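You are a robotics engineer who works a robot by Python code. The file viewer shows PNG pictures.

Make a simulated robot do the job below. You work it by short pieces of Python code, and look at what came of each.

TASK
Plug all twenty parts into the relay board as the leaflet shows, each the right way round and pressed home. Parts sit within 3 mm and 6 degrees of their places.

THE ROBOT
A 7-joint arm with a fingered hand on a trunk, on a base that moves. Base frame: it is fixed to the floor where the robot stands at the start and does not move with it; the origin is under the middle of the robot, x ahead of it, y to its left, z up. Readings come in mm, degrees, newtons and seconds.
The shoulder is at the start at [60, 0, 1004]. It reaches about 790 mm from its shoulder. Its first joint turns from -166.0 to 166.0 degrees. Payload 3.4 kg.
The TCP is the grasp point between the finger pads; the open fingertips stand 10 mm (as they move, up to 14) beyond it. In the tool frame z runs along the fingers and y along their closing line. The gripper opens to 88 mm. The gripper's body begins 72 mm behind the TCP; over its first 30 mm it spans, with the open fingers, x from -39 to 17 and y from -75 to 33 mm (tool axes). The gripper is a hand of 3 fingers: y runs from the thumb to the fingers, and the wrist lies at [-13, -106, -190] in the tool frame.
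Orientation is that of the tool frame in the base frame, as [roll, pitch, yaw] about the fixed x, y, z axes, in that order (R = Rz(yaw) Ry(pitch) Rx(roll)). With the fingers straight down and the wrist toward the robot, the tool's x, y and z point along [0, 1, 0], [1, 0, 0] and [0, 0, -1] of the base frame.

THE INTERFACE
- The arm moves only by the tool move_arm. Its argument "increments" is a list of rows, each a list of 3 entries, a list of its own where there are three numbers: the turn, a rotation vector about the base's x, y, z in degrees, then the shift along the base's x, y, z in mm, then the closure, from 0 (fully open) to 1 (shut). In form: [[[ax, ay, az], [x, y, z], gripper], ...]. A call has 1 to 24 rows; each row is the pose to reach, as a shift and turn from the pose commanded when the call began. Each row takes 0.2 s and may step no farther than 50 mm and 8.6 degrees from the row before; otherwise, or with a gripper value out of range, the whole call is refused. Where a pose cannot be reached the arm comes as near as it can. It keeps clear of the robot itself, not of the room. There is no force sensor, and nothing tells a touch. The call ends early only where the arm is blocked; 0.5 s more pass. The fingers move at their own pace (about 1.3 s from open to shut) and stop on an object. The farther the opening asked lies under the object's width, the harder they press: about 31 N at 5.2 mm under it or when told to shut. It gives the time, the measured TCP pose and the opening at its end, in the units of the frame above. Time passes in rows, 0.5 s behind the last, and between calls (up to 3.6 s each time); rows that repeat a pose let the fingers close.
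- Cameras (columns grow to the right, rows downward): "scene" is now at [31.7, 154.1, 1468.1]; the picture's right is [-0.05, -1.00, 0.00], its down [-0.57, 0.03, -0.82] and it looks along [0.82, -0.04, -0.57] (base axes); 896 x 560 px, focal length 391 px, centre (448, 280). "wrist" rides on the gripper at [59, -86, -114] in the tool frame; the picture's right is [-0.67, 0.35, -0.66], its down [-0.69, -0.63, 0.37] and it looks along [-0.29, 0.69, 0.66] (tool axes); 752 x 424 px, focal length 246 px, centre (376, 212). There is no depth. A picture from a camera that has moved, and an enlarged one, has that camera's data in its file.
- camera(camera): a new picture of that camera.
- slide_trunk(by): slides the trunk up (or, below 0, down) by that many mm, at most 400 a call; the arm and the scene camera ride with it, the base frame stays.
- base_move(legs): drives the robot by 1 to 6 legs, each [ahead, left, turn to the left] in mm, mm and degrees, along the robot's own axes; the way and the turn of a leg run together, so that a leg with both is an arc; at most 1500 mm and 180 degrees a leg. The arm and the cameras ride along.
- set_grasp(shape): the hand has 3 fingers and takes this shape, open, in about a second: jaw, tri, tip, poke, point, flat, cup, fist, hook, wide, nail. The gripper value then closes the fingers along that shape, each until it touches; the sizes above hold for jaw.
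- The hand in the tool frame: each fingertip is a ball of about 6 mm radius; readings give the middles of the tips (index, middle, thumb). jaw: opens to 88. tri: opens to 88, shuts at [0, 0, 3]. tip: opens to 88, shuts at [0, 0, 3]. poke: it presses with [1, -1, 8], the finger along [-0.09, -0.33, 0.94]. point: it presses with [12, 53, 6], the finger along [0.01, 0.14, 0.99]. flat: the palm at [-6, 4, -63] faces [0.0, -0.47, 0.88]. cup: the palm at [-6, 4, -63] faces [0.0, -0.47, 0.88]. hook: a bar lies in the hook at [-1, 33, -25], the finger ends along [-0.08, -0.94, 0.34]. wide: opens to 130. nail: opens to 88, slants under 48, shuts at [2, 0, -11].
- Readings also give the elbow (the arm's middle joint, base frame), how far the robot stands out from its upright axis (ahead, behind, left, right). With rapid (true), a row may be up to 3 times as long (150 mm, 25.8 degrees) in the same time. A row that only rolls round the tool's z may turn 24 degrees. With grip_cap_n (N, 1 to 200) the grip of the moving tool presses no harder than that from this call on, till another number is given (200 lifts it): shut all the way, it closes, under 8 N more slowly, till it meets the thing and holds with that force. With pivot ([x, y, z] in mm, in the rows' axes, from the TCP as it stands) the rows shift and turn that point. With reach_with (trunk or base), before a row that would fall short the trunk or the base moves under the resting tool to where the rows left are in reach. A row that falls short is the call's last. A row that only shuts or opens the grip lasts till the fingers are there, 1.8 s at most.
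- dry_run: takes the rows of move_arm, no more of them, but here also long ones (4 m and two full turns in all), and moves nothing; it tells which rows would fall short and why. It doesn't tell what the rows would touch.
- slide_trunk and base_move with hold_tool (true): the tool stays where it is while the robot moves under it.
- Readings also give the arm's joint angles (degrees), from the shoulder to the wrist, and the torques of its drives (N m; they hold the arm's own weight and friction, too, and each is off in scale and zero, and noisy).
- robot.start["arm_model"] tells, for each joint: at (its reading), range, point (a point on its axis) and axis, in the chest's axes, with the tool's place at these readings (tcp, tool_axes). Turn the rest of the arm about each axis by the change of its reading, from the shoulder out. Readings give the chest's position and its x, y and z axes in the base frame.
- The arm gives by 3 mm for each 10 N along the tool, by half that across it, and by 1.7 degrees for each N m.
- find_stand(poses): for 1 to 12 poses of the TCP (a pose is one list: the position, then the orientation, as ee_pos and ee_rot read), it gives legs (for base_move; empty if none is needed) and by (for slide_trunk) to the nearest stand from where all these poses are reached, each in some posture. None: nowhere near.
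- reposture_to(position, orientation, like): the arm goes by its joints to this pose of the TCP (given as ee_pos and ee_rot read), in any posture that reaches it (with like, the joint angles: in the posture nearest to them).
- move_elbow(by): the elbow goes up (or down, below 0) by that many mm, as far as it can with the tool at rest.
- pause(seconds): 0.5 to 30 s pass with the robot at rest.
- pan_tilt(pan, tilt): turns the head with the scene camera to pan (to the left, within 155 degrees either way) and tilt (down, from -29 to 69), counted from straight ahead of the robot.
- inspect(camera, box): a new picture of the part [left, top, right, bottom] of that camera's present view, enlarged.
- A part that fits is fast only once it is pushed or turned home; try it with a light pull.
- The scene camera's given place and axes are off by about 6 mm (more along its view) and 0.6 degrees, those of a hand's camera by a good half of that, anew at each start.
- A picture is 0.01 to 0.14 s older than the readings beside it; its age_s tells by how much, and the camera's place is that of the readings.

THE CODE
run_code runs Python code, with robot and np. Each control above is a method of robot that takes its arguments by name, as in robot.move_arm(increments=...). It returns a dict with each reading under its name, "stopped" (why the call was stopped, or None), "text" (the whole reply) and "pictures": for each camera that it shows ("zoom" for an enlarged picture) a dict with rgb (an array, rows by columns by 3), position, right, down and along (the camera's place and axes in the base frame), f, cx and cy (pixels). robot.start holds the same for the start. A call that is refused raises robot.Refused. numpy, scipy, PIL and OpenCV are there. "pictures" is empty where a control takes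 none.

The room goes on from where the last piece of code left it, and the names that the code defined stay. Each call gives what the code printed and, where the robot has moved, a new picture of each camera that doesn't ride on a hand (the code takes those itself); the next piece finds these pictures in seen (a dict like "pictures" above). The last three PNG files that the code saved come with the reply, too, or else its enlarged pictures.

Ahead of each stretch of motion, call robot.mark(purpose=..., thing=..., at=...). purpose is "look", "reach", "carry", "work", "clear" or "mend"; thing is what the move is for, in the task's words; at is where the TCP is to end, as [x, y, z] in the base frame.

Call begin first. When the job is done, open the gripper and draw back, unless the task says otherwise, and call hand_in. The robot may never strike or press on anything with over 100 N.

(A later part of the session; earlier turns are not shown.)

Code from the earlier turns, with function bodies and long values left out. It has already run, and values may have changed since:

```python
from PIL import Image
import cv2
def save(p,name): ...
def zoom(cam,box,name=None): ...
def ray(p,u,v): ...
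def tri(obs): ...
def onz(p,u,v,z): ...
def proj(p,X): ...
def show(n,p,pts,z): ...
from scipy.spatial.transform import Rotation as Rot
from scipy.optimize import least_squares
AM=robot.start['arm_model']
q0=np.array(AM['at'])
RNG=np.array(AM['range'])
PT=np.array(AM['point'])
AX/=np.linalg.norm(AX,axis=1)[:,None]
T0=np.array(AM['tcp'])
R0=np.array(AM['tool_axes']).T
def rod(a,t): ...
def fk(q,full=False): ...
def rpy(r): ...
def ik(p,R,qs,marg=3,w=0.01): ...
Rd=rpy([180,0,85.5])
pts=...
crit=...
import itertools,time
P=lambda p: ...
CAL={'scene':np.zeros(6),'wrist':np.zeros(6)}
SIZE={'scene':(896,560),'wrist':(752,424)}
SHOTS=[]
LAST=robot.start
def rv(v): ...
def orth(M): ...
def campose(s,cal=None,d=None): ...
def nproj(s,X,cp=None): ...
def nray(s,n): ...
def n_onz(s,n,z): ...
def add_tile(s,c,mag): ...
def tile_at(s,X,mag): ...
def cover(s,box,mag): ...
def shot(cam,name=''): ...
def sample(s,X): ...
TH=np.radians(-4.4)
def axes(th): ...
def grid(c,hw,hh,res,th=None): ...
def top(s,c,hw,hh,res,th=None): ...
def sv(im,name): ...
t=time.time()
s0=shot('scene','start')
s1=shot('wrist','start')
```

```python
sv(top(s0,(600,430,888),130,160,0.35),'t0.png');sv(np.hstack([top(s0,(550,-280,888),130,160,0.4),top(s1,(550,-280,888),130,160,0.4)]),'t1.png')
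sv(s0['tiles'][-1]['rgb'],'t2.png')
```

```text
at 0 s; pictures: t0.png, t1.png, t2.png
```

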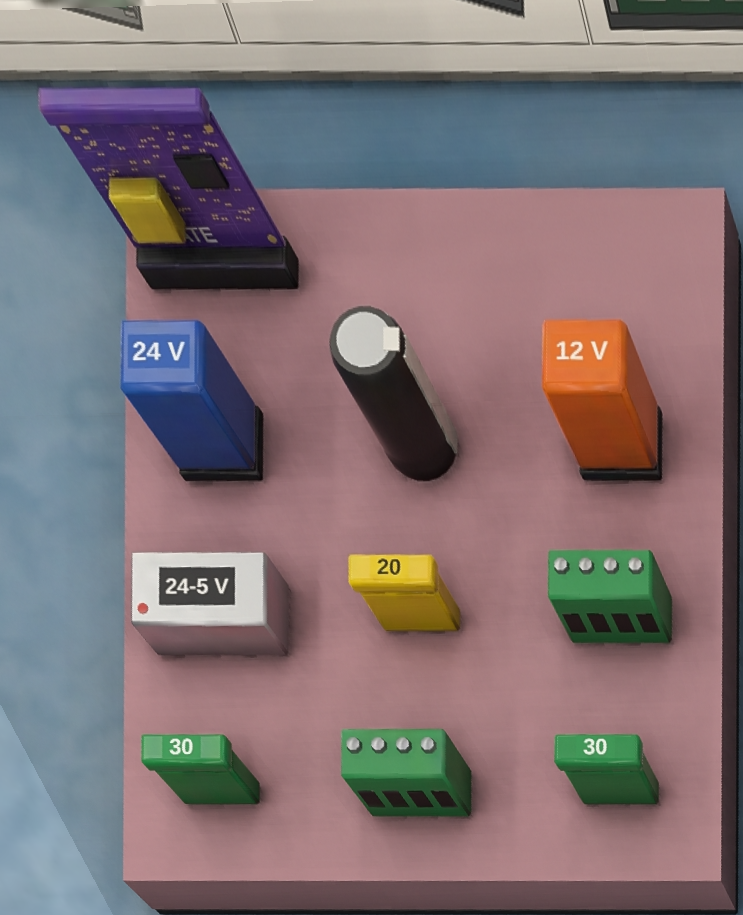

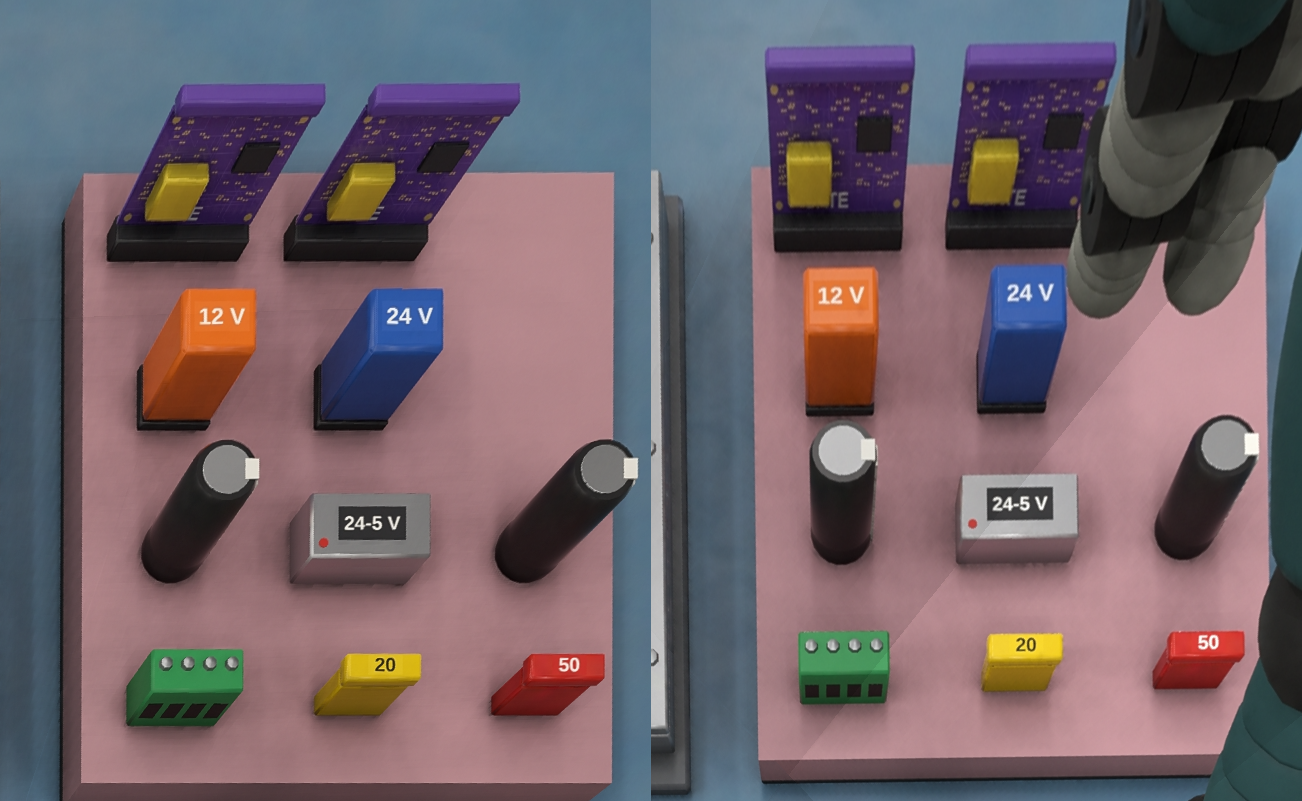

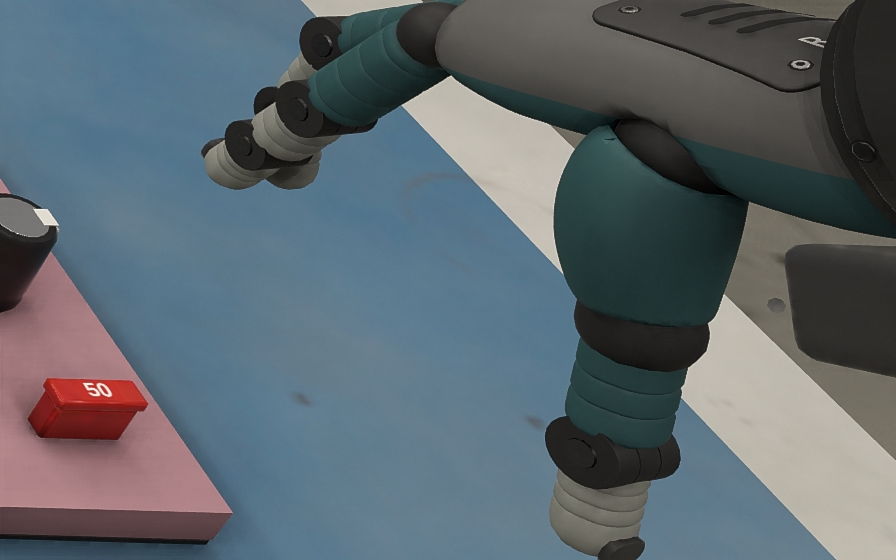

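```python
LM={}
def addlm(name,s,X,hw,hh,z=None,static=True):
    n=nproj(s,X)
    LM[name]=dict(ref=s,n=n,hw=hw,hh=hh,X=n_onz(s,n,X[2] if z is None else z),obs={s['id']:n},static=static,until=10**9)
def px2X(c,hw,hh,res,u,v):
    ex,ey=axes(TH);return np.array(c,float)-(u-int(hw/res))*res*ey-(v-int(hh/res))*res*ex
B=lambda u,v:px2X((560,70,887),230,130,.4,u,v)
for n,(u,v) in dict(J1=(208.5,530),J2=(365,530),J3=(522,530)).items(): addlm(n,s0,B(u,v),18,10)
for n,(u,v) in dict(F1=(702.5,529),F2=(836,529),F3=(970,529),F4=(836,377),F5=(970,377)).items(): addlm(n,s0,B(u,v),15,8)
for n,(u,v) in dict(U1=(221,360),U2=(413.5,360)).items(): addlm(n,s0,B(u,v),20,12)
for n,(u,v) in dict(K1=(595,359),K2=(704.5,218),K3=(838,218),K4=(971,218)).items(): addlm(n,s0,B(u,v),14,10,889)
for n,(u,v) in dict(C1=(704.5,83),C2=(838,83),C3=(971,83)).items(): addlm(n,s0,B(u,v),11,8,891)
for n,(u,v) in dict(X1=(196,135),X2=(365.5,135),X3=(535,135)).items(): addlm(n,s0,B(u,v),22,9)
for n,(u,v,w) in dict(tJ1=(212,620,10),tJ2=(365,620,10),tJ3=(520,620,10),tF1=(697,610,20),tF2=(830,610,20),tF3=(962,610,20),tF4=(826,463,20),tF5=(957,463,20),tU1=(224,455,10),tU2=(414,455,10),tK1=(590,446,20),tK2=(698,309,20),tK3=(828,309,20),tK4=(957,309,20),tX1=(202,236,10),tX2=(367,236,10),tX3=(533,236,10),tR=(243,274,20),tB=(358,274,20),tV=(458,274,16)).items(): addlm(n,s0,B(u,v),w,5.5,873)
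L=lambda u,v:px2X((600,430,888),130,160,.35,u,v)
Rr=lambda u,v:px2X((550,-280,888),130,160,.4,u,v)
for n,(u,v,hw,hh,z) in dict(LJa=(391,746,17,5,888),LJb=(598,567,17,5,888),LGa=(181,747,8,4,888),LGb=(595,747,8,4,888),LY=(389,567,8,4,888),LU=(197,587,20,9,884),LB=(159,352,11,7,903),LO=(582,351,11,7,903),LC=(363,338,11,9,908)).items(): addlm(n,s0,L(u,v),hw,hh,z)
for n,(u,v,hw,hh,z) in dict(RJ=(199,664,17,5,888),RY=(385,665,8,4,888),RR=(569,665,8,4,888),RU=(372,523,20,9,884),RB=(409,316,11,7,903),RO=(221,316,11,7,903),RCa=(227,469,11,9,908),RCb=(605,469,11,9,908)).items(): addlm(n,s0,Rr(u,v),hw,hh,z)
for n in ['RJ','LJa','LJb','LGa','LY','RR','LU','LB','RCb']: print(n,LM[n]['X'])
ps=[(448,-218,885),(504,504,885),(435,-360,885),(480,98,900),(475,25,897),(622,492,895),(622,492,945),(650,-95,950),(495,-365,900),(560,-298,945),(487,222,900)]
print(robot.find_stand(poses=[P(p) for p in ps])['text'])
print(robot.find_stand(poses=[P(p) for p in ps[:5]+[(560,494,930)]])['text'])
print(robot.find_stand(poses=[P(p) for p in [(690,490,905),(690,490,940),(640,-313,905),(640,-313,940),(648,215,920),(638,80,920)]])['text'])
```

```text
RJ [ 448.58 -221.65  888.  ]
LJa [498.61 430.78 888.  ]
LJb [555.52 353.74 888.  ]
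LGa [503.9  504.09 888.  ]
LY [561.13 426.67 888.  ]
RR [ 436.82 -369.18  888.  ]
LU [562.94 496.56 884.  ]
LB [626.54 492.19 903.  ]
RCb [ 497.26 -370.81  908.  ]
legs: [[75.0, 75.0, 0.0], [0.0, 0.0, 30.0]]
by: 100.0
legs: [[75.0, 75.0, 0.0]]
by: 100.0
legs: [[225.0, 75.0, 0.0]]
by: 100.0
at 0 s; pictures: scene
```

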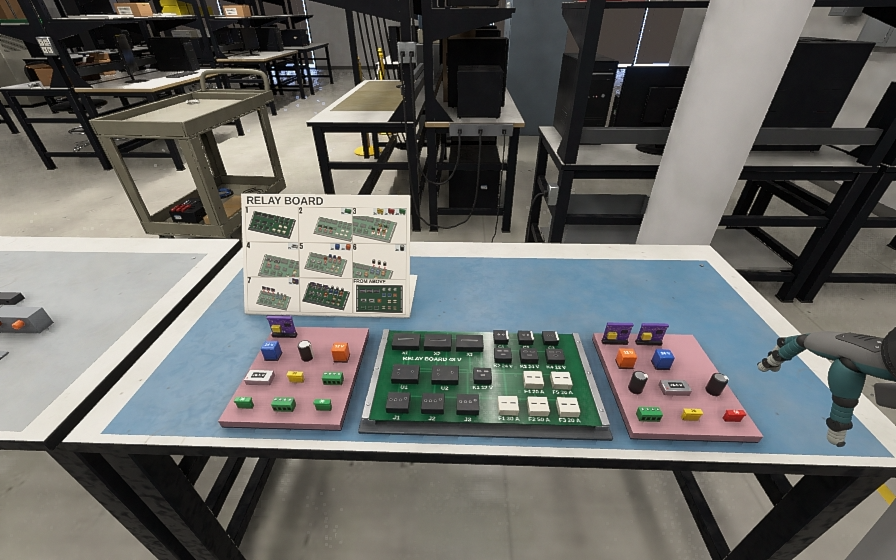

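```python
robot.mark(purpose='reach',thing='terminal block on the right pad',at=[352,-171,1113])
LAST=robot.base_move(legs=[[50,80,0]]);print(LAST['text'])
s2=shot('scene','A');cover(s2,[235,320,860,480],5)
s3=shot('wrist','A');cover(s3,[80,0,440,330],5)
sv(s3['tiles'][0]['rgb'],'t1.png')
```

```text
time_s: 1.4
ee_pos: [351.2, -171.8, 1113.4]
ee_rot: [179.8, 0.0, 90.1]
opening: 87.5
shape: jaw
fingertips: [[4.8, 49.6, 3.1], [-9.4, 50.3, 3.7], [0.0, -49.1, 0.8]]
joint angles: [43.8, -10.9, -16.1, 99.9, 30.0, 72.8, -64.6]
joint torques: [-0.26, -4.32, 0.4, -4.78, 0.38, -0.16, 0.1]
elbow: [90.8, 81.9, 1267.3]
trunk travel left (down, up): [-477.0, 113.0]
robot x, y, heading: [47.9, 79.2, -0.1]
stands out: [366.0, 277.0, 273.0, 310.0]
chest position: [47.4, 78.9, 1003.7]
chest axes: [[1.0, 0.0017, 0.0006], [-0.0017, 1.0, -0.0005], [-0.0006, 0.0005, 1.0]]
head pan, tilt: [-2.6, 34.9]
at 1 s; pictures: scene, t1.png
```

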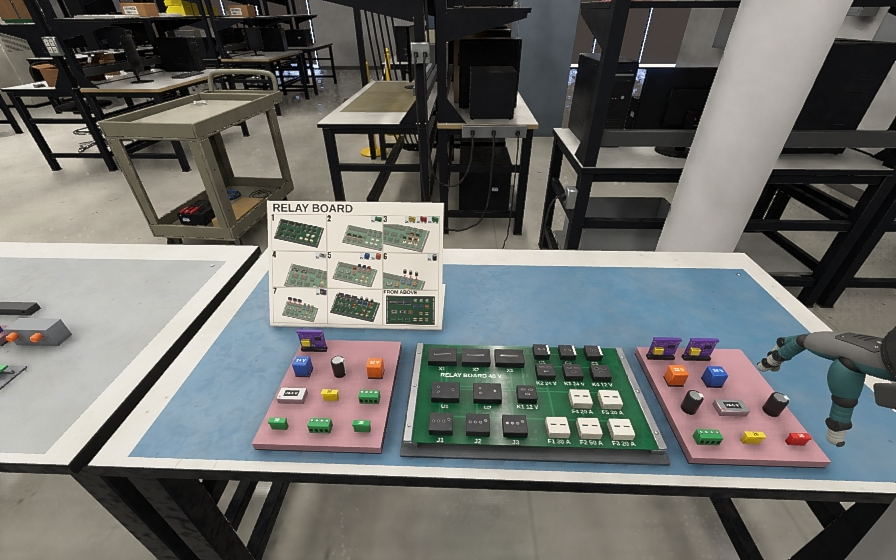

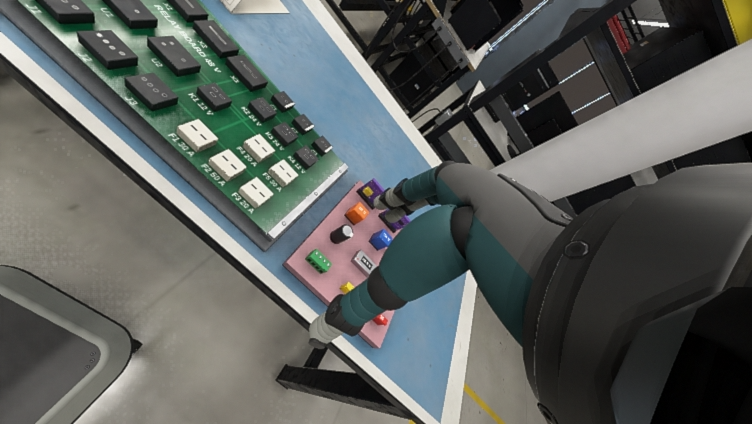

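```python
def gray(im):
    g=im.astype(np.float32).mean(2);return g
def peak(r):
    _,mx,_,(x,y)=cv2.minMaxLoc(r)
    if x in(0,r.shape[1]-1) or y in(0,r.shape[0]-1): return None
    dx=.5*(r[y,x-1]-r[y,x+1])/(r[y,x-1]-2*r[y,x]+r[y,x+1]);dy=.5*(r[y-1,x]-r[y+1,x])/(r[y-1,x]-2*r[y,x]+r[y+1,x])
    return x+dx,y+dy,mx
def bp(im,res):
    g=gray(im);return cv2.GaussianBlur(g,(0,0),.3/res)-cv2.GaussianBlur(g,(0,0),2.0/res)
def match(name,s,m=6,res=.15,X=None,th=None):
    l=LM[name];X=l['X'] if X is None else np.array(X,float)
    o,R=campose(s)
    if (X-o)@R[:,2]<20: return None
    Xr=n_onz(l['ref'],l['n'],l['X'][2]);pad=int(3/res)
    a,_=sample(l['ref'],grid(Xr,l['hw']+3,l['hh']+3,res))
    b,ok=sample(s,grid(X,l['hw']+m+3,l['hh']+m+3,res,th))
    if ok.mean()<.8: return None
    a=bp(a,res)[pad:-pad,pad:-pad];b=bp(b,res)[pad:-pad,pad:-pad]
    r=cv2.matchTemplate(b,a,cv2.TM_CCOEFF_NORMED);p=peak(r)
    if p is None: return None
    ex,ey=axes(TH if th is None else th)
    Y=X-(p[0]-(r.shape[1]-1)/2)*res*ey-(p[1]-(r.shape[0]-1)/2)*res*ex
    return nproj(s,Y),p[2],Y
def matchall(s,m=6,thr=.7,names=None,verbose=True):
    out=[]
    for n,l in LM.items():
        if l['ref'] is s or s['id']>l['until'] or (names and n not in names): continue
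        l['obs'].pop(s['id'],None)
        r=match(n,s,m)
        if r and r[1]>thr:
            l['obs'][s['id']]=r[0];out.append(f"{n}:{r[1]:.2f}")
    if verbose: print(s['id'],s['cam'],len(out),' '.join(out))
TIPOBS=[]   # (shot, tip index, normalised coords)
from scipy.sparse import lil_matrix
SIGSHOT=np.array([1.2,1.2,1.2,.4,.4,.4])
def ba(ids=None,verbose=True):
    sh=[s for s in SHOTS if (ids is None or s['id'] in ids) and any(s['id'] in l['obs'] for l in LM.values())]
    si={s['id']:i for i,s in enumerate(sh)}
    names=[n for n,l in LM.items() if sum(k in si for k in l['obs'])>1]
    ob=[(j,si[k],v) for j,n in enumerate(names) for k,v in LM[n]['obs'].items() if k in si]
    J=np.array([o[0] for o in ob]);I=np.array([o[1] for o in ob]);N=np.array([o[2] for o in ob])
    ns=len(sh);nl=len(names)
    x0=np.r_[CAL['scene'],CAL['wrist'],np.concatenate([s['d'] for s in sh]),np.concatenate([LM[n]['X'] for n in names])]
    X0=np.array([LM[n]['X'] for n in names])
    isw=np.array([s['cam']=='wrist' for s in sh]);POS=np.array([s['pos'] for s in sh]);RC=np.array([s['Rc'] for s in sh])
    dist=np.linalg.norm(X0[J]-POS[I],axis=1);sg=np.sqrt((.1/dist)**2+(1.5e-4)**2)
    tips=[(s,k,n) for s,k,n in TIPOBS if s['id'] in si]
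    def f(x,raw=False):
        D=x[12:12+6*ns].reshape(ns,6);X=x[12+6*ns:].reshape(nl,3)
        C=np.where(isw[:,None],x[6:12],x[:6])+D
        O=POS+np.einsum('nij,nj->ni',RC,C[:,3:]);R=RC@Rot.from_rotvec(C[:,:3]*1e-3).as_matrix()
        d=np.einsum('ni,nij->nj',X[J]-O[I],R[I]);e=(d[:,:2]/d[:,2:]-N)
        if raw: return e*dist[:,None]
        e=e/sg[:,None];nr=np.linalg.norm(e,axis=1,keepdims=True)+1e-9
        e=e*np.sqrt(4*np.log1p(nr**2/4))/nr
        te=[]
        for s,k,n in tips:
            W=s['ee']+s['eR']@s['tips'][k];cp=campose(s,x[6:12] if s['cam']=='wrist' else x[:6],np.zeros(6) if s['cam']=='wrist' else D[si[s['id']]])
            te.append((nproj(s,W,cp)-n)*np.linalg.norm(W-cp[0])/(.4 if s['cam']=='wrist' else .8))
        return np.r_[e.ravel(),x[:6]/[8,8,8,5,5,7],x[6:12]/[5,5,5,3,3,4],(D/SIGSHOT).ravel(),(X-X0).ravel()/30,np.ravel(te)]
    m=len(f(x0));S=lil_matrix((m,len(x0)),dtype=int)
    for r,(j,i,_) in enumerate(ob):
        c=6 if isw[i] else 0
        S[2*r:2*r+2,c:c+6]=1;S[2*r:2*r+2,12+6*i:18+6*i]=1;S[2*r:2*r+2,12+6*ns+3*j:15+6*ns+3*j]=1
    b=2*len(ob)
    for k in range(len(x0)): S[b+k,k]=1
    b+=len(x0)
    for r,(s,k,n) in enumerate(tips):
        i=si[s['id']];S[b+2*r:b+2*r+2,:12]=1;S[b+2*r:b+2*r+2,12+6*i:18+6*i]=1
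    from scipy.optimize._numdiff import approx_derivative,group_columns
    gr=group_columns(S);x=x0.copy();lam=1e-4
    for it in range(40):
        r=f(x);Jm=approx_derivative(f,x,method='2-point',abs_step=1e-4,f0=r,sparsity=(S,gr));H=(Jm.T@Jm).toarray();g=Jm.T@r
        while True:
            dx=-np.linalg.solve(H+lam*np.eye(len(x)),g)
            if (f(x+dx)**2).sum()<=(r**2).sum() or lam>1e4: break
            lam*=10
        x+=dx;lam=max(lam/10,1e-6)
        if np.abs(dx).max()<.005: break
    cov=np.linalg.inv(H);sd=np.sqrt(np.diag(cov))
    CAL['scene']=x[:6].copy();CAL['wrist']=x[6:12].copy()
    for i,s in enumerate(sh): s['d']=x[12+6*i:18+6*i].copy()
    for j,n in enumerate(names): LM[n]['X']=x[12+6*ns+3*j:15+6*ns+3*j].copy();LM[n]['sd']=sd[12+6*ns+3*j:15+6*ns+3*j]
    e=np.linalg.norm(f(x,True),axis=1)
    if verbose:
        print('it',it,'scene',CAL['scene'],'wrist',CAL['wrist'],'sd',sd[6:12])
        for i,s in enumerate(sh[-8:],max(0,ns-8)): print(' ',s['id'],s['cam'],s['name'],s['d'],'n',(I==i).sum(),'med',np.median(e[I==i]).round(2))
        print(' bad',[(names[J[k]],sh[I[k]]['id'],round(float(e[k]),1)) for k in np.where(e>.6)[0]])
for s in (s1,s2,s3): matchall(s,m=10,thr=.65)
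ba()
for s in (s1,s2,s3): matchall(s,m=3,thr=.65,verbose=False)
ba()
for n,l in LM.items(): print(n,l['X'],l.get('sd'),len(l['obs']))
```

```text
1 wrist 35 J3:0.76 F1:0.97 F2:0.97 F3:0.98 F4:0.98 F5:0.98 K1:0.94 K2:0.91 K3:0.96 K4:0.96 C1:0.94 C2:0.98 C3:0.98 X3:0.78 tJ3:0.92 tF1:0.96 tF2:0.96 tF3:0.97 tF4:0.97 tF5:0.96 tU2:0.99 tK1:0.94 tK2:0.95 tK3:0.96 tK4:0.96 tX3:0.98 tV:0.89 RJ:0.90 RY:0.99 RR:0.99 RU:0.95 RB:0.98 RO:0.96 RCa:0.86 RCb:0.92
2 scene 57 J1:0.99 J2:0.92 J3:0.86 F1:0.99 F2:1.00 F3:1.00 F4:1.00 F5:0.99 U1:0.99 U2:0.87 K1:0.86 K2:0.82 K3:0.98 K4:0.99 C1:0.87 C2:0.98 C3:0.99 X1:0.99 X2:0.92 X3:0.86 tJ1:0.99 tJ2:0.99 tJ3:0.97 tF1:0.98 tF2:1.00 tF3:1.00 tF4:0.99 tF5:0.99 tU1:1.00 tU2:0.99 tK1:0.99 tK2:0.99 tK3:1.00 tK4:0.99 tX1:0.99 tX2:0.99 tX3:0.99 tR:0.99 tB:0.99 tV:0.98 LJa:0.99 LJb:0.98 LGa:0.98 LGb:0.99 LY:0.98 LU:1.00 LB:0.99 LO:0.99 LC:0.98 RJ:0.99 RY:0.99 RR:0.99 RU:0.99 RB:1.00 RO:0.99 RCa:0.99 RCb:0.98
3 wrist 35 J3:0.92 F1:0.97 F2:0.98 F3:0.99 F4:0.98 F5:0.98 U2:0.75 K1:0.70 K2:0.77 K3:0.95 K4:0.96 C1:0.83 C2:0.96 C3:0.97 X3:0.87 tJ2:0.84 tJ3:0.94 tF1:0.96 tF2:0.97 tF3:0.97 tF4:0.97 tF5:0.97 tU1:0.98 tU2:0.99 tK1:0.95 tK2:0.95 tK3:0.97 tK4:0.97 tX2:0.98 tX3:0.99 tR:0.95 tB:0.93 tV:0.98 RJ:0.95 RO:0.98
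it 18 scene [ 3.22 -9.09 -4.24  0.13 -1.09 -8.42] wrist [-2.65  0.13  3.37  2.06  3.61 -6.25] sd [3.09 3.65 3.24 2.25 2.26 2.7 ]
  0 scene start [ 0.08 -0.3   0.04 -0.26 -0.16 -0.07] n 57 med 0.02
  1 wrist start [-0.79  1.47 -0.02 -0.13 -0.62  0.  ] n 35 med 0.02
  2 scene A [-0.01  0.09 -0.14  0.26  0.15  0.04] n 57 med 0.02
  3 wrist A [ 0.63 -1.46  0.22  0.17  0.68 -0.07] n 35 med 0.02
 bad []
it 2 scene [  3.86 -10.15  -3.94  -1.95  -1.33  -6.86] wrist [-1.7  -0.01  3.7   1.31  2.26 -2.89] sd [3.07 3.64 3.23 2.25 2.25 2.7 ]
  0 scene start [ 0.04 -0.19  0.   -0.12 -0.09 -0.08] n 57 med 0.01
  1 wrist start [-0.92  1.5  -0.12 -0.03 -0.45 -0.03] n 35 med 0.01
  2 scene A [ 0.05 -0.04 -0.09  0.11  0.08  0.06] n 57 med 0.01
  3 wrist A [ 0.83 -1.5   0.34  0.05  0.49 -0.  ] n 40 med 0.02
 bad []
J1 [499.76 233.32 877.14] [2.97 2.64 3.09] 2
J2 [495.29 169.02 877.23] [2.91 2.55 3.  ] 2
J3 [490.69 104.58 877.49] [2.7  2.48 2.66] 4
F1 [485.99  30.56 877.57] [2.68 2.43 2.64] 4
F2 [482.17 -24.14 877.65] [2.67 2.42 2.64] 4
F3 [478.33 -78.97 877.77] [2.68 2.42 2.66] 4
F4 [544.52 -28.27 877.88] [2.74 2.45 2.71] 4
F5 [540.63 -83.1  878.01] [2.74 2.46 2.73] 4
U1 [569.31 223.57 877.34] [3.13 2.68 3.19] 2
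U2 [563.77 144.48 877.46] [2.8  2.57 2.75] 3
K1 [558.89  69.97 877.68] [2.76 2.5  2.72] 4
K2 [613.6   21.27 877.95] [2.83 2.52 2.8 ] 4
K3 [609.69 -33.42 878.07] [2.83 2.51 2.8 ] 4
K4 [605.8  -87.84 878.21] [2.83 2.51 2.83] 4
C1 [668.97  17.58 878.15] [2.93 2.58 2.89] 4
C2 [665.05 -37.09 878.27] [2.92 2.57 2.9 ] 4
C3 [661.12 -91.5  878.42] [2.93 2.57 2.92] 4
X1 [662.48 227.73 877.67] [3.46 2.78 3.38] 2
X2 [657.89 158.09 877.45] [3.36 2.68 3.29] 2
X3 [652.6   88.43 877.92] [2.92 2.6  2.86] 4
tJ1 [474.52 236.44 860.81] [2.95 2.65 3.1 ] 2
tJ2 [469.94 171.87 861.04] [2.75 2.56 2.7 ] 3
tJ3 [465.41 106.53 861.17] [2.71 2.49 2.66] 4
tF1 [464.43  31.71 861.31] [2.69 2.44 2.65] 4
tF2 [460.54 -24.24 861.41] [2.68 2.42 2.65] 4
tF3 [456.68 -79.73 861.52] [2.69 2.43 2.67] 4
tF4 [522.58 -26.66 861.63] [2.73 2.46 2.71] 4
tF5 [518.72 -81.73 861.74] [2.74 2.46 2.73] 4
tU1 [543.78 226.77 861.12] [2.86 2.68 2.8 ] 3
tU2 [538.12 146.6  861.32] [2.79 2.57 2.75] 4
tK1 [536.7   72.19 861.46] [2.76 2.5  2.72] 4
tK2 [591.27  22.88 861.73] [2.82 2.52 2.79] 4
tK3 [587.4  -31.81 861.85] [2.81 2.51 2.8 ] 4
tK4 [583.57 -86.03 861.97] [2.82 2.51 2.82] 4
tX1 [636.96 229.96 861.35] [2.99 2.77 2.92] 3
tX2 [632.   160.31 861.5 ] [2.94 2.67 2.87] 3
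tX3 [626.96  90.34 861.71] [2.89 2.59 2.84] 4
tR [619.65 213.7  861.35] [2.95 2.72 2.88] 3
tB [616.19 165.18 861.47] [2.91 2.66 2.85] 3
tV [613.18 123.   861.59] [2.88 2.61 2.83] 4
LJa [507.2  448.04 878.33] [3.29 3.22 3.6 ] 2
LJb [566.58 369.29 878.44] [3.32 3.01 3.47] 2
LGa [510.87 522.89 879.72] [3.45 3.57 3.87] 2
LGb [500.65 374.07 879.78] [3.14 2.96 3.37] 2
LY [570.41 443.87 879.9 ] [3.48 3.27 3.68] 2
LU [575.2  518.14 871.95] [3.69 3.63 3.98] 2
LB [639.63 513.49 893.14] [3.95 3.68 3.99] 2
LO [629.61 364.72 893.22] [3.53 3.04 3.52] 2
LC [635.46 439.52 897.02] [3.72 3.32 3.72] 2
RJ [ 460.68 -222.66  879.39] [2.74 2.51 2.77] 4
RY [ 453.76 -297.11  881.29] [2.8  2.61 2.87] 3
RR [ 448.46 -371.68  881.6 ] [2.89 2.77 3.  ] 4
RU [ 518.52 -301.72  873.57] [2.87 2.66 2.95] 4
RB [ 582.97 -305.97  894.71] [2.93 2.7  3.  ] 4
RO [ 588.37 -231.32  894.48] [2.86 2.59 2.91] 4
RCa [ 524.06 -227.29  897.83] [2.78 2.53 2.81] 4
RCb [ 513.27 -376.25  898.4 ] [2.94 2.79 3.04] 3
at 1 s; pictures: none, as the robot has not moved
```

```python
def tpx(s,t,X):
    n=nproj(s,X);return np.stack([t['cx']+t['f']*n[...,0],t['cy']+t['f']*n[...,1]],-1)
def drawball(im,s,t,W,r=6,col=(255,0,0)):
    o,R=campose(s);d=(W-o);D=np.linalg.norm(d);d/=D;a=np.cross(d,[0,0,1.]);a/=np.linalg.norm(a);b=np.cross(d,a)
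    th=np.linspace(0,2*np.pi,40);C=W+r*(np.cos(th)[:,None]*a+np.sin(th)[:,None]*b)
    cv2.polylines(im,[((tpx(s,t,C)-.5)*16).astype(np.int32)],True,col,1,cv2.LINE_AA,4)
def tipsW(s): return s['ee']+s['tips']@s['eR'].T
ims=[]
W=tipsW(s3)
for k in (0,2):
    t=tile_at(s3,W[k]+[0,0,5],6);im=t['rgb'].copy()
    for w in W: drawball(im,s3,t,w)
    ims.append(im);print(tpx(s3,t,W))
sv(np.vstack(ims),'t0.png')
t=s0['tiles'][-1];im=t['rgb'].copy()
s0['ee']=np.array(robot.start['ee_pos']);
for w in tipsW(s0): drawball(im,s0,t,w)
print(tpx(s0,t,tipsW(s0)))
sv(im,'t1.png')
```

```text
[[348.93 227.74]
 [419.28 301.58]
 [ 14.16 988.14]]
[[ 677.29 -544.31]
 [ 747.58 -470.52]
 [ 342.79  215.48]]
[[240.56 156.1 ]
 [293.36 154.1 ]
 [604.43 506.98]]
at 1 s; pictures: t0.png, t1.png
```

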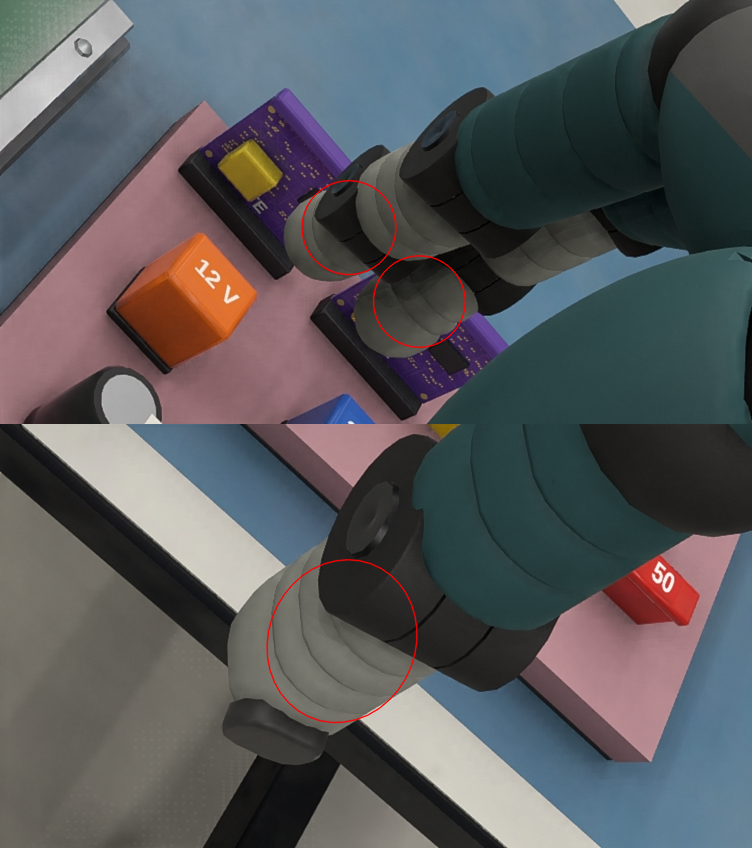

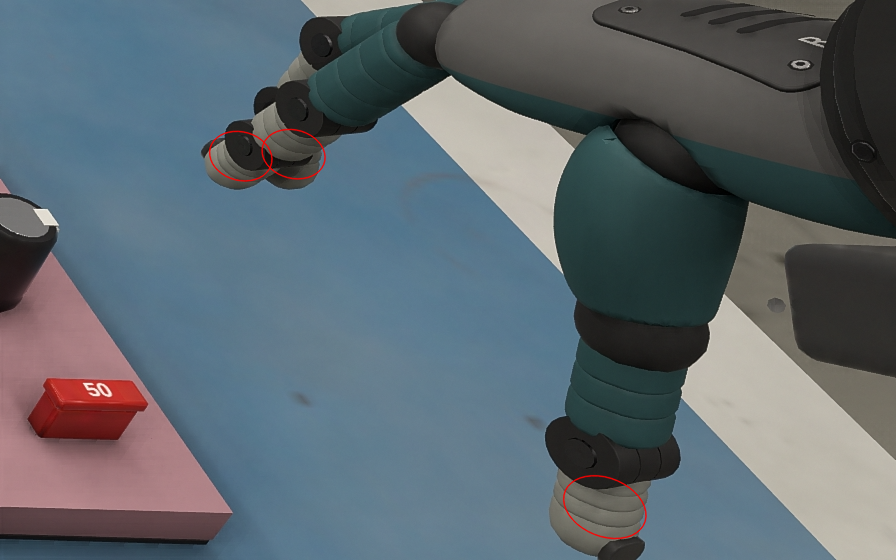

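```python
def tn(t,u,v): return np.array([(u-t['cx'])/t['f'],(v-t['cy'])/t['f']])
ta,tb=s3['tiles'][-2],s3['tiles'][-1];tc=s0['tiles'][-1]
TIPOBS[:]=[(s3,0,tn(ta,332,233)),(s3,1,tn(ta,402,311)),(s3,2,tn(tb,310,236)),(s0,0,tn(tc,236,162)),(s0,1,tn(tc,289,162)),(s0,2,tn(tc,597,517))]
SOCK=['J1','J2','J3','F1','F2','F3','F4','F5','U1','U2','K1','K2','K3','K4','C1','C2','C3','X1','X2','X3']
GROUPS=[SOCK,[n for n in LM if n[0]=='t'],['LGa','LGb','LY','RY','RR'],['LJa','LJb','RJ'],['LU','RU'],['LB','LO','RB','RO'],['LC','RCa','RCb']]
import inspect as _i
SIGSHOT=np.array([1.5,1.5,1.5,.4,.4,.4])
from scipy.optimize._numdiff import approx_derivative,group_columns
def ba(ids=None,verbose=True):
    sh=[s for s in SHOTS if (ids is None or s['id'] in ids) and any(s['id'] in l['obs'] for l in LM.values())]
    si={s['id']:i for i,s in enumerate(sh)}
    names=[n for n,l in LM.items() if sum(k in si for k in l['obs'])>1];ni={n:j for j,n in enumerate(names)}
    ob=[(j,si[k],v) for j,n in enumerate(names) for k,v in LM[n]['obs'].items() if k in si]
    J=np.array([o[0] for o in ob]);I=np.array([o[1] for o in ob]);N=np.array([o[2] for o in ob])
    ns=len(sh);nl=len(names);L0=12+6*ns
    gs=[[ni[n] for n in g if n in ni] for g in GROUPS];gs=[g for g in gs if len(g)>1]
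    GJ=np.array([j for g in gs for j in g]);GI=np.array([k for k,g in enumerate(gs) for j in g])
    X0=np.array([LM[n]['X'] for n in names])
    x0=np.r_[CAL['scene'],CAL['wrist'],np.concatenate([s['d'] for s in sh]),X0.ravel(),[X0[g,2].mean() for g in gs]];G0=L0+3*nl
    isw=np.array([s['cam']=='wrist' for s in sh]);POS=np.array([s['pos'] for s in sh]);RC=np.array([s['Rc'] for s in sh])
    dist=np.linalg.norm(X0[J]-POS[I],axis=1);sg=np.sqrt((.06/dist)**2+(0.8e-4)**2)
    tips=[(s,k,n) for s,k,n in TIPOBS if s['id'] in si]
    def f(x,raw=False):
        D=x[12:L0].reshape(ns,6);X=x[L0:G0].reshape(nl,3)
        C=np.where(isw[:,None],x[6:12],x[:6])+D
        O=POS+np.einsum('nij,nj->ni',RC,C[:,3:]);R=RC@Rot.from_rotvec(C[:,:3]*1e-3).as_matrix()
        d=np.einsum('ni,nij->nj',X[J]-O[I],R[I]);e=(d[:,:2]/d[:,2:]-N)
        if raw: return e*dist[:,None]
        e=e/sg[:,None];nr=np.linalg.norm(e,axis=1,keepdims=True)+1e-9
        e=e*np.sqrt(4*np.log1p(nr**2/4))/nr
        te=[]
        for s,k,n in tips:
            W=s['ee']+s['eR']@s['tips'][k];cp=campose(s,x[6:12] if s['cam']=='wrist' else x[:6],np.zeros(6) if s['cam']=='wrist' else D[si[s['id']]])
            te.append((nproj(s,W,cp)-n)*np.linalg.norm(W-cp[0])/(.5 if s['cam']=='wrist' else .9))
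        return np.r_[e.ravel(),x[:6]/[8,8,8,5,5,7],x[6:12]/[5,5,5,3,3,4],(D/SIGSHOT).ravel(),(x[L0:]-x0[L0:])/60,np.ravel(te),(X[GJ,2]-x[G0+GI])/.12]
    m=len(f(x0));S=lil_matrix((m,len(x0)),dtype=int)
    for r,(j,i,_) in enumerate(ob):
        c=6 if isw[i] else 0
        S[2*r:2*r+2,c:c+6]=1;S[2*r:2*r+2,12+6*i:18+6*i]=1;S[2*r:2*r+2,L0+3*j:L0+3+3*j]=1
    b=2*len(ob)
    for k in range(len(x0)): S[b+k,k]=1
    b+=len(x0)
    for r,(s,k,n) in enumerate(tips):
        i=si[s['id']];S[b+2*r:b+2*r+2,:12]=1;S[b+2*r:b+2*r+2,12+6*i:18+6*i]=1
    b+=2*len(tips)
    for r,(j,k) in enumerate(zip(GJ,GI)): S[b+r,L0+3*j+2]=1;S[b+r,G0+k]=1
    gr=group_columns(S);x=x0.copy();lam=1e-4
    for it in range(60):
        r=f(x);Jm=approx_derivative(f,x,method='2-point',abs_step=1e-5,f0=r,sparsity=(S,gr));H=(Jm.T@Jm).toarray();g=Jm.T@r
        while True:
            dx=-np.linalg.solve(H+lam*np.eye(len(x)),g)
            if (f(x+dx)**2).sum()<=(r**2).sum() or lam>1e4: break
            lam*=10
        x+=dx;lam=max(lam/10,1e-6)
        if np.abs(dx).max()<.003: break
    sd=np.sqrt(np.diag(np.linalg.inv(H)))
    CAL['scene']=x[:6].copy();CAL['wrist']=x[6:12].copy()
    for i,s in enumerate(sh): s['d']=x[12+6*i:18+6*i].copy()
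    for j,n in enumerate(names): LM[n]['X']=x[L0+3*j:L0+3+3*j].copy();LM[n]['sd']=sd[L0+3*j:L0+3+3*j]
    e=np.linalg.norm(f(x,True),axis=1)
    if verbose:
        print('it',it,'scene',CAL['scene'],'wrist',CAL['wrist'],'sd',sd[6:12],'\n levels',x[G0:],'tipres',r[b-2*len(tips):b].round(1))
        for i,s in enumerate(sh[-8:],max(0,ns-8)): print(' ',s['id'],s['cam'],s['name'],s['d'],'n',(I==i).sum(),'med',np.median(e[I==i]).round(2))
        print(' bad',[(names[J[k]],sh[I[k]]['id'],round(float(e[k]),1)) for k in np.where(e>.5)[0]])
ba()
for n in ['J1','J2','J3','F3','C3','X1','RJ','RR','LJa','LGa']: print(n,LM[n]['X'],LM[n]['sd'])
d=LM['J1']['X']-LM['J3']['X'];print(np.degrees(np.arctan2(-d[0],d[1])),np.linalg.norm(d));d=LM['C3']['X']-LM['K4']['X'];d=LM['K4']['X']-LM['F3']['X'];print(np.degrees(np.arctan2(d[1],d[0])))
```

```text
it 2 scene [  1.31 -12.16  -1.52  -0.66  -5.76  -8.19] wrist [-1.93 -2.87  4.9   3.98  1.7  -1.95] sd [1.93 1.38 1.91 0.3  0.46 0.79] 
 levels [877.18 860.91 880.14 878.49 872.12 893.17 896.79] tipres [-0.4  0.3 -0.  -0.7  0.2 -0.7  0.4  0.7  0.3 -0.1  0.6 -0.2]
  0 scene start [ 0.01 -0.21 -0.04  0.04  0.04 -0.07] n 57 med 0.01
  1 wrist start [-1.64  1.58 -0.08  0.03 -0.17 -0.17] n 35 med 0.01
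  2 scene A [ 0.03 -0.22 -0.02 -0.05 -0.07  0.04] n 57 med 0.01
  3 wrist A [ 0.59 -1.67  0.54  0.09  0.57  0.01] n 40 med 0.01
 bad []
J1 [502.23 234.31 877.18] [1.62 1.51 1.41]
J2 [497.67 169.64 877.18] [1.5  1.3  1.41]
J3 [493.07 104.86 877.22] [1.37 1.1  1.41]
F3 [480.53 -79.61 877.18] [1.1  0.66 1.41]
C3 [664.43 -92.21 877.19] [1.72 0.97 1.41]
X1 [666.   228.75 877.18] [2.08 1.65 1.41]
RJ [ 462.77 -223.96  878.49] [0.99 0.69 1.41]
RR [ 450.59 -373.81  880.14] [1.04 1.07 1.42]
LJa [510.07 450.5  878.5 ] [2.09 2.28 1.42]
LGa [513.75 525.84 880.13] [2.26 2.58 1.42]
-4.045634249202172 129.77582755137618
-3.978816459060675
at 1 s; pictures: none, as the robot has not moved
```

```python
TH=np.radians(-4.0)
def ruler(im,res,step=5):
    im=im.copy();H,W=im.shape[:2];cx,cy=W//2,H//2
    for k in range(-20,21):
        x=int(round(cx+k*step/res));y=int(round(cy+k*step/res));l=10 if k else 22
        if 0<=x<W: im[:l,x]=(255,255,0);im[-l:,x]=(255,255,0)
        if 0<=y<H: im[y,:l]=(255,255,0);im[y,-l:]=(255,255,0)
    im[cy,cx-4:cx+5]=(255,0,255);im[cy-4:cy+5,cx]=(255,0,255)
    return im
def gam(im,g=.6): return (255*(im/255.)**g).astype(np.uint8)
sv(np.vstack([np.hstack([ruler(gam(top(s0,LM[n]['X'],30,25,.15)),.15) for n in row]) for row in [['J1','F3','U1'],['K4','C3','X1']]]),'t0.png')
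sv(np.vstack([np.hstack([ruler(gam(top(s,LM[n]['X'],30,25,.15),.8),.15) for s,n in row]) for row in [[(s0,'LJb'),(s3,'RJ'),(s1,'RY')],[(s1,'RU'),(s1,'RO'),(s1,'RCa')]]]),'t1.png')
```

```text
at 1 s; pictures: t0.png, t1.png
```

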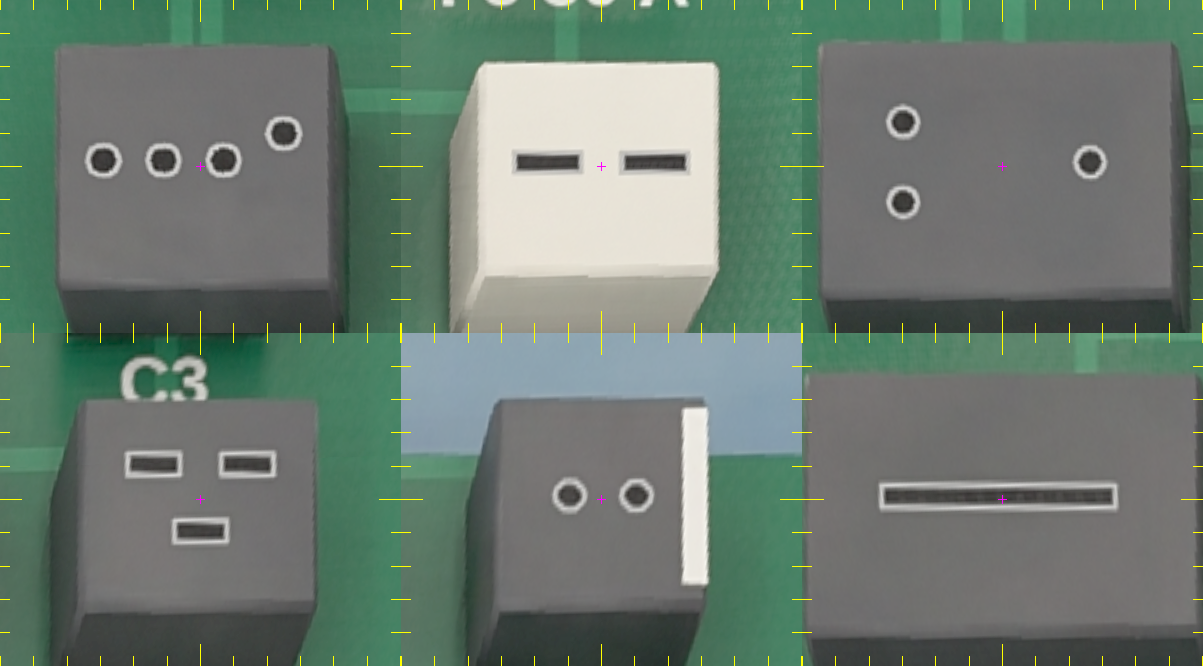

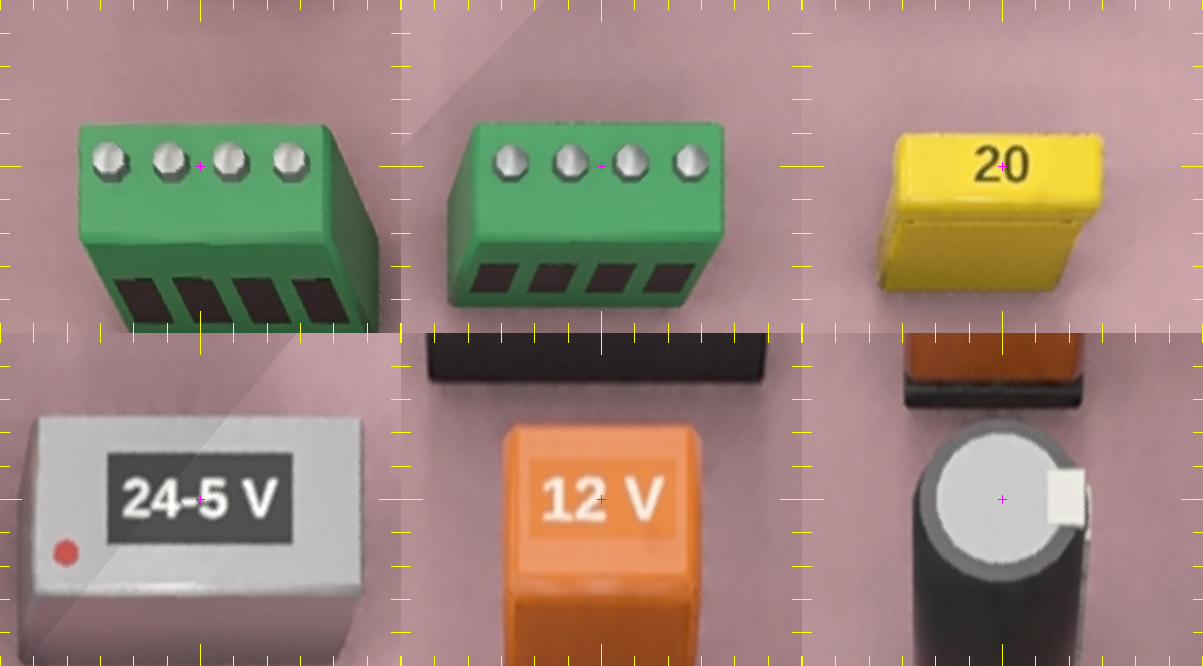

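```python
CMD={'p':np.array(LAST['ee_pos'],float),'R':rpy([179.85,0,90.03]),'g':0.0}
def Rdown(yaw=None): return rpy([180,0,90+np.degrees(TH) if yaw is None else yaw])
def gof(op): return float(np.clip(1-op/88.,0,1))
def blend(P,r):
    out=[P[0]]
    for i in range(1,len(P)-1):
        a,b,c=P[i-1],P[i],P[i+1];la,lc=np.linalg.norm(b-a),np.linalg.norm(c-b)
        ri=r[i-1] if np.ndim(r) else r
        ra=min(ri,la*(.9 if i==1 else .5));rc=min(ri,lc*(.9 if i==len(P)-2 else .5))
        A=b+(a-b)*ra/max(la,1e-9);C=b+(c-b)*rc/max(lc,1e-9)
        for t in np.linspace(0,1,12): out.append((1-t)**2*A+2*t*(1-t)*b+t*t*C)
    out.append(P[-1]);return np.array(out)
def profile(Ltot,vmax,v0,v1,acc,nmin=1):
    for n in range(nmin,200):
        v=np.array([min(vmax,v0+acc*k,v1+acc*(n-1-k)) for k in range(n)],float)
        if v.sum()>=Ltot: return np.cumsum(v)/v.sum()
def plan(wps,R=None,g=None,vmax=46,v0=12,v1=10,acc=14,r=25,gspan=(0,1),nmin=1):
    P=np.array([CMD['p']]+[np.array(w,float) for w in wps]);C=blend(P,r);s=np.r_[0,np.cumsum(np.linalg.norm(np.diff(C,axis=0),axis=1))]
    R=CMD['R'] if R is None else R;g=CMD['g'] if g is None else g
    w=Rot.from_matrix(R@CMD['R'].T).as_rotvec(degrees=True)
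    u=profile(s[-1],vmax,v0,v1,acc,max(nmin,int(np.linalg.norm(w)/5)+1));rows=[]
    for k in u:
        p=np.array([np.interp(k*s[-1],s,C[:,i]) for i in range(3)]) if s[-1]>1e-6 else P[0]
        gk=CMD['g']+(g-CMD['g'])*np.clip((k-gspan[0])/(gspan[1]-gspan[0]),0,1)
        rows.append([(w*k).round(3).tolist(),(p-CMD['p']).round(2).tolist(),round(float(gk),4)])
    return rows
def status():
    e=np.array(LAST['ee_pos'])-CMD['p'];w=Rot.from_matrix(rpy(LAST['ee_rot'])@CMD['R'].T).as_rotvec(degrees=True)
    print('t',LAST['time_s'],'ee',LAST['ee_pos'],LAST['ee_rot'],'err',e,w,'open',LAST['opening'],'q',np.round(LAST['joint angles']).astype(int).tolist(),'stop',LAST['stopped'])
def run(rows,**kw):
    global LAST
    LAST=robot.move_arm(increments=rows,**kw)
    CMD['p']=CMD['p']+np.array(rows[-1][1]);CMD['R']=Rot.from_rotvec(rows[-1][0],degrees=True).as_matrix()@CMD['R'];CMD['g']=rows[-1][2]
    status()
    if LAST['stopped']: print(LAST['text'])
    return LAST
def go(wps,kw={},**k): return run(plan(wps,**k),**kw)
ex,ey=axes(TH);ez=np.array([0,0,1.])
c=LM['RJ']['X']-1.6*ex
hov=c+1.5*ey;hov[2]=915
rows=plan([hov+[-15,8,45],hov],R=Rdown(),g=gof(36),r=40)
print(len(rows),robot.dry_run(increments=rows)['text'])
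robot.mark(purpose='reach',thing='terminal block on the right pad',at=hov.tolist())
run(rows);print(LAST['text'])
s4=shot('wrist','hover RJ');cover(s4,[60,20,440,330],3.5)
sv(s4['tiles'][0]['rgb'],'t1.png')
```

```text
8 every row is in reach
fingertips at the last pose, as now bent (base frame): [[511.0, -221.0, 913.0], [511.0, -235.0, 912.0], [412.0, -219.0, 914.0]]
t 4.3 ee [461.6, -221.3, 916.0] [-179.7, -0.3, 86.3] err [0.33 1.05 1.  ] [0.32 0.28 0.3 ] open 33.9 q [41, 18, -12, 104, 48, 42, -80] stop None
time_s: 4.3
ee_pos: [461.6, -221.3, 916.0]
ee_rot: [-179.7, -0.3, 86.3]
opening: 33.9
shape: jaw
fingertips: [[5.1, 24.0, 3.9], [-8.8, 23.6, 3.4], [0.0, -24.1, 2.7]]
joint angles: [40.8, 18.3, -12.1, 103.9, 48.3, 42.2, -79.9]
joint torques: [-0.63, -8.47, -0.25, -4.76, 0.24, 0.07, 0.14]
elbow: [191.1, 0.1, 1242.2]
joints allow a turn about the tool's z of: [30.0, -100.0]
trunk travel left (down, up): [-477.0, 113.0]
robot x, y, heading: [47.8, 79.2, -0.1]
stands out: [466.0, 277.0, 273.0, 353.0]
chest position: [47.6, 78.4, 1003.7]
chest axes: [[1.0, 0.0017, 0.0004], [-0.0017, 1.0, 0.0], [-0.0004, 0.0, 1.0]]
head pan, tilt: [-2.6, 34.9]
at 4 s; pictures: scene, t1.png
```

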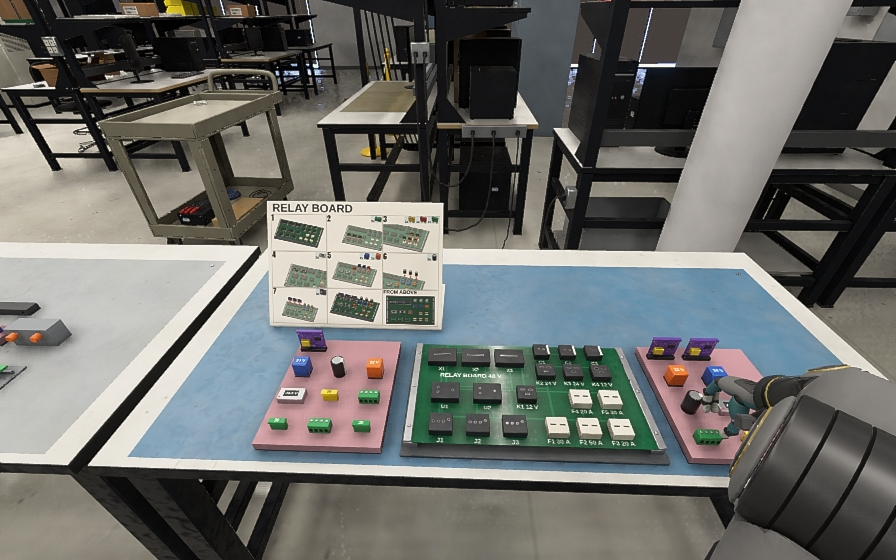

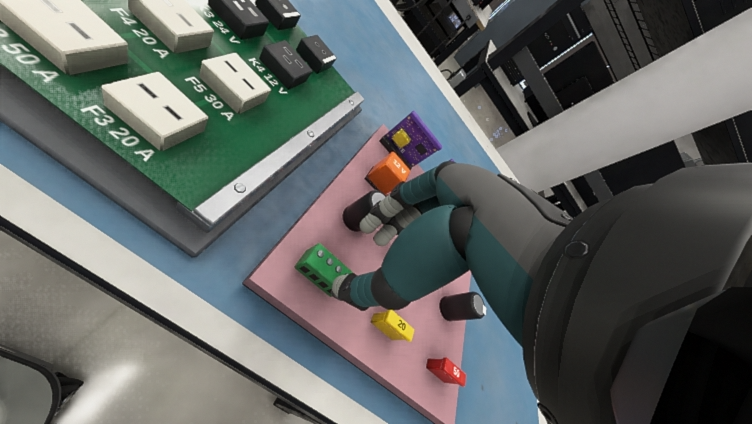

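```python
matchall(s4,m=5,thr=.8)
ba()
for n in ['J1','J2','J3','F3','C3','X1','RJ','RR','LJa','LGa']: print(n,LM[n]['X'],LM[n]['sd'])
d=LM['J1']['X']-LM['J3']['X'];print(np.degrees(np.arctan2(-d[0],d[1])),np.linalg.norm(d));d=LM['K4']['X']-LM['F3']['X'];print(np.degrees(np.arctan2(d[1],d[0])))
t=tile_at(s4,LM['RJ']['X']+[0,0,18],3.5);im=t['rgb'].copy()
for w in tipsW(s4): drawball(im,s4,t,w)
sv(im,'t0.png')
s5=shot('scene','hover RJ');t=tile_at(s5,s4['ee']+[0,0,0],6);im=t['rgb'].copy()
for w in tipsW(s4): drawball(im,s5,t,w)
sv(im,'t1.png')
```

```text
4 wrist 12 F3:0.99 F5:0.99 K4:0.98 C3:0.99 tF3:0.99 tF4:0.96 tF5:1.00 tK3:0.83 tK4:0.99 RY:0.98 RO:0.99 RCb:0.82
it 7 scene [  1.42 -12.56  -1.67   0.33  -5.43  -7.63] wrist [-1.42 -3.27  4.91  4.    1.79 -1.86] sd [1.58 1.17 1.64 0.28 0.4  0.78] 
 levels [877.99 861.75 880.9  879.28 872.9  893.91 897.52] tipres [-0.3  0.3  0.1 -0.7  0.2 -0.6  0.3  0.7  0.2 -0.1  0.6  0. ]
  0 scene start [ 0.03 -0.21 -0.04 -0.04  0.02 -0.01] n 57 med 0.01
  1 wrist start [-1.85  1.93 -0.27 -0.04 -0.3  -0.22] n 35 med 0.01
  2 scene A [ 0.02 -0.23 -0.02  0.04 -0.06 -0.02] n 57 med 0.01
  3 wrist A [ 0.41 -1.32  0.36  0.08  0.64 -0.08] n 40 med 0.01
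  4 wrist hover RJ [ 0.5  -0.91  0.38  0.03  0.03  0.16] n 12 med 0.01
 bad []
J1 [501.5  233.47 877.99] [1.16 0.89 0.84]
J2 [496.98 168.95 877.99] [1.04 0.8  0.84]
J3 [492.41 104.31 878.03] [0.93 0.72 0.83]
F3 [479.95 -79.73 878.  ] [0.67 0.56 0.83]
C3 [663.47 -92.24 877.99] [0.93 0.77 0.83]
X1 [664.93 228.   877.99] [1.34 1.02 0.84]
RJ [ 462.29 -223.75  879.28] [0.6  0.55 0.83]
RR [ 450.22 -373.27  880.9 ] [0.69 0.67 0.84]
LJa [509.26 449.2  879.29] [1.59 1.25 0.85]
LGa [512.93 524.39 880.9 ] [1.74 1.39 0.84]
-4.024681794602688 129.48431427414945
-3.9600491105616236
at 4 s; pictures: t0.png, t1.png
```

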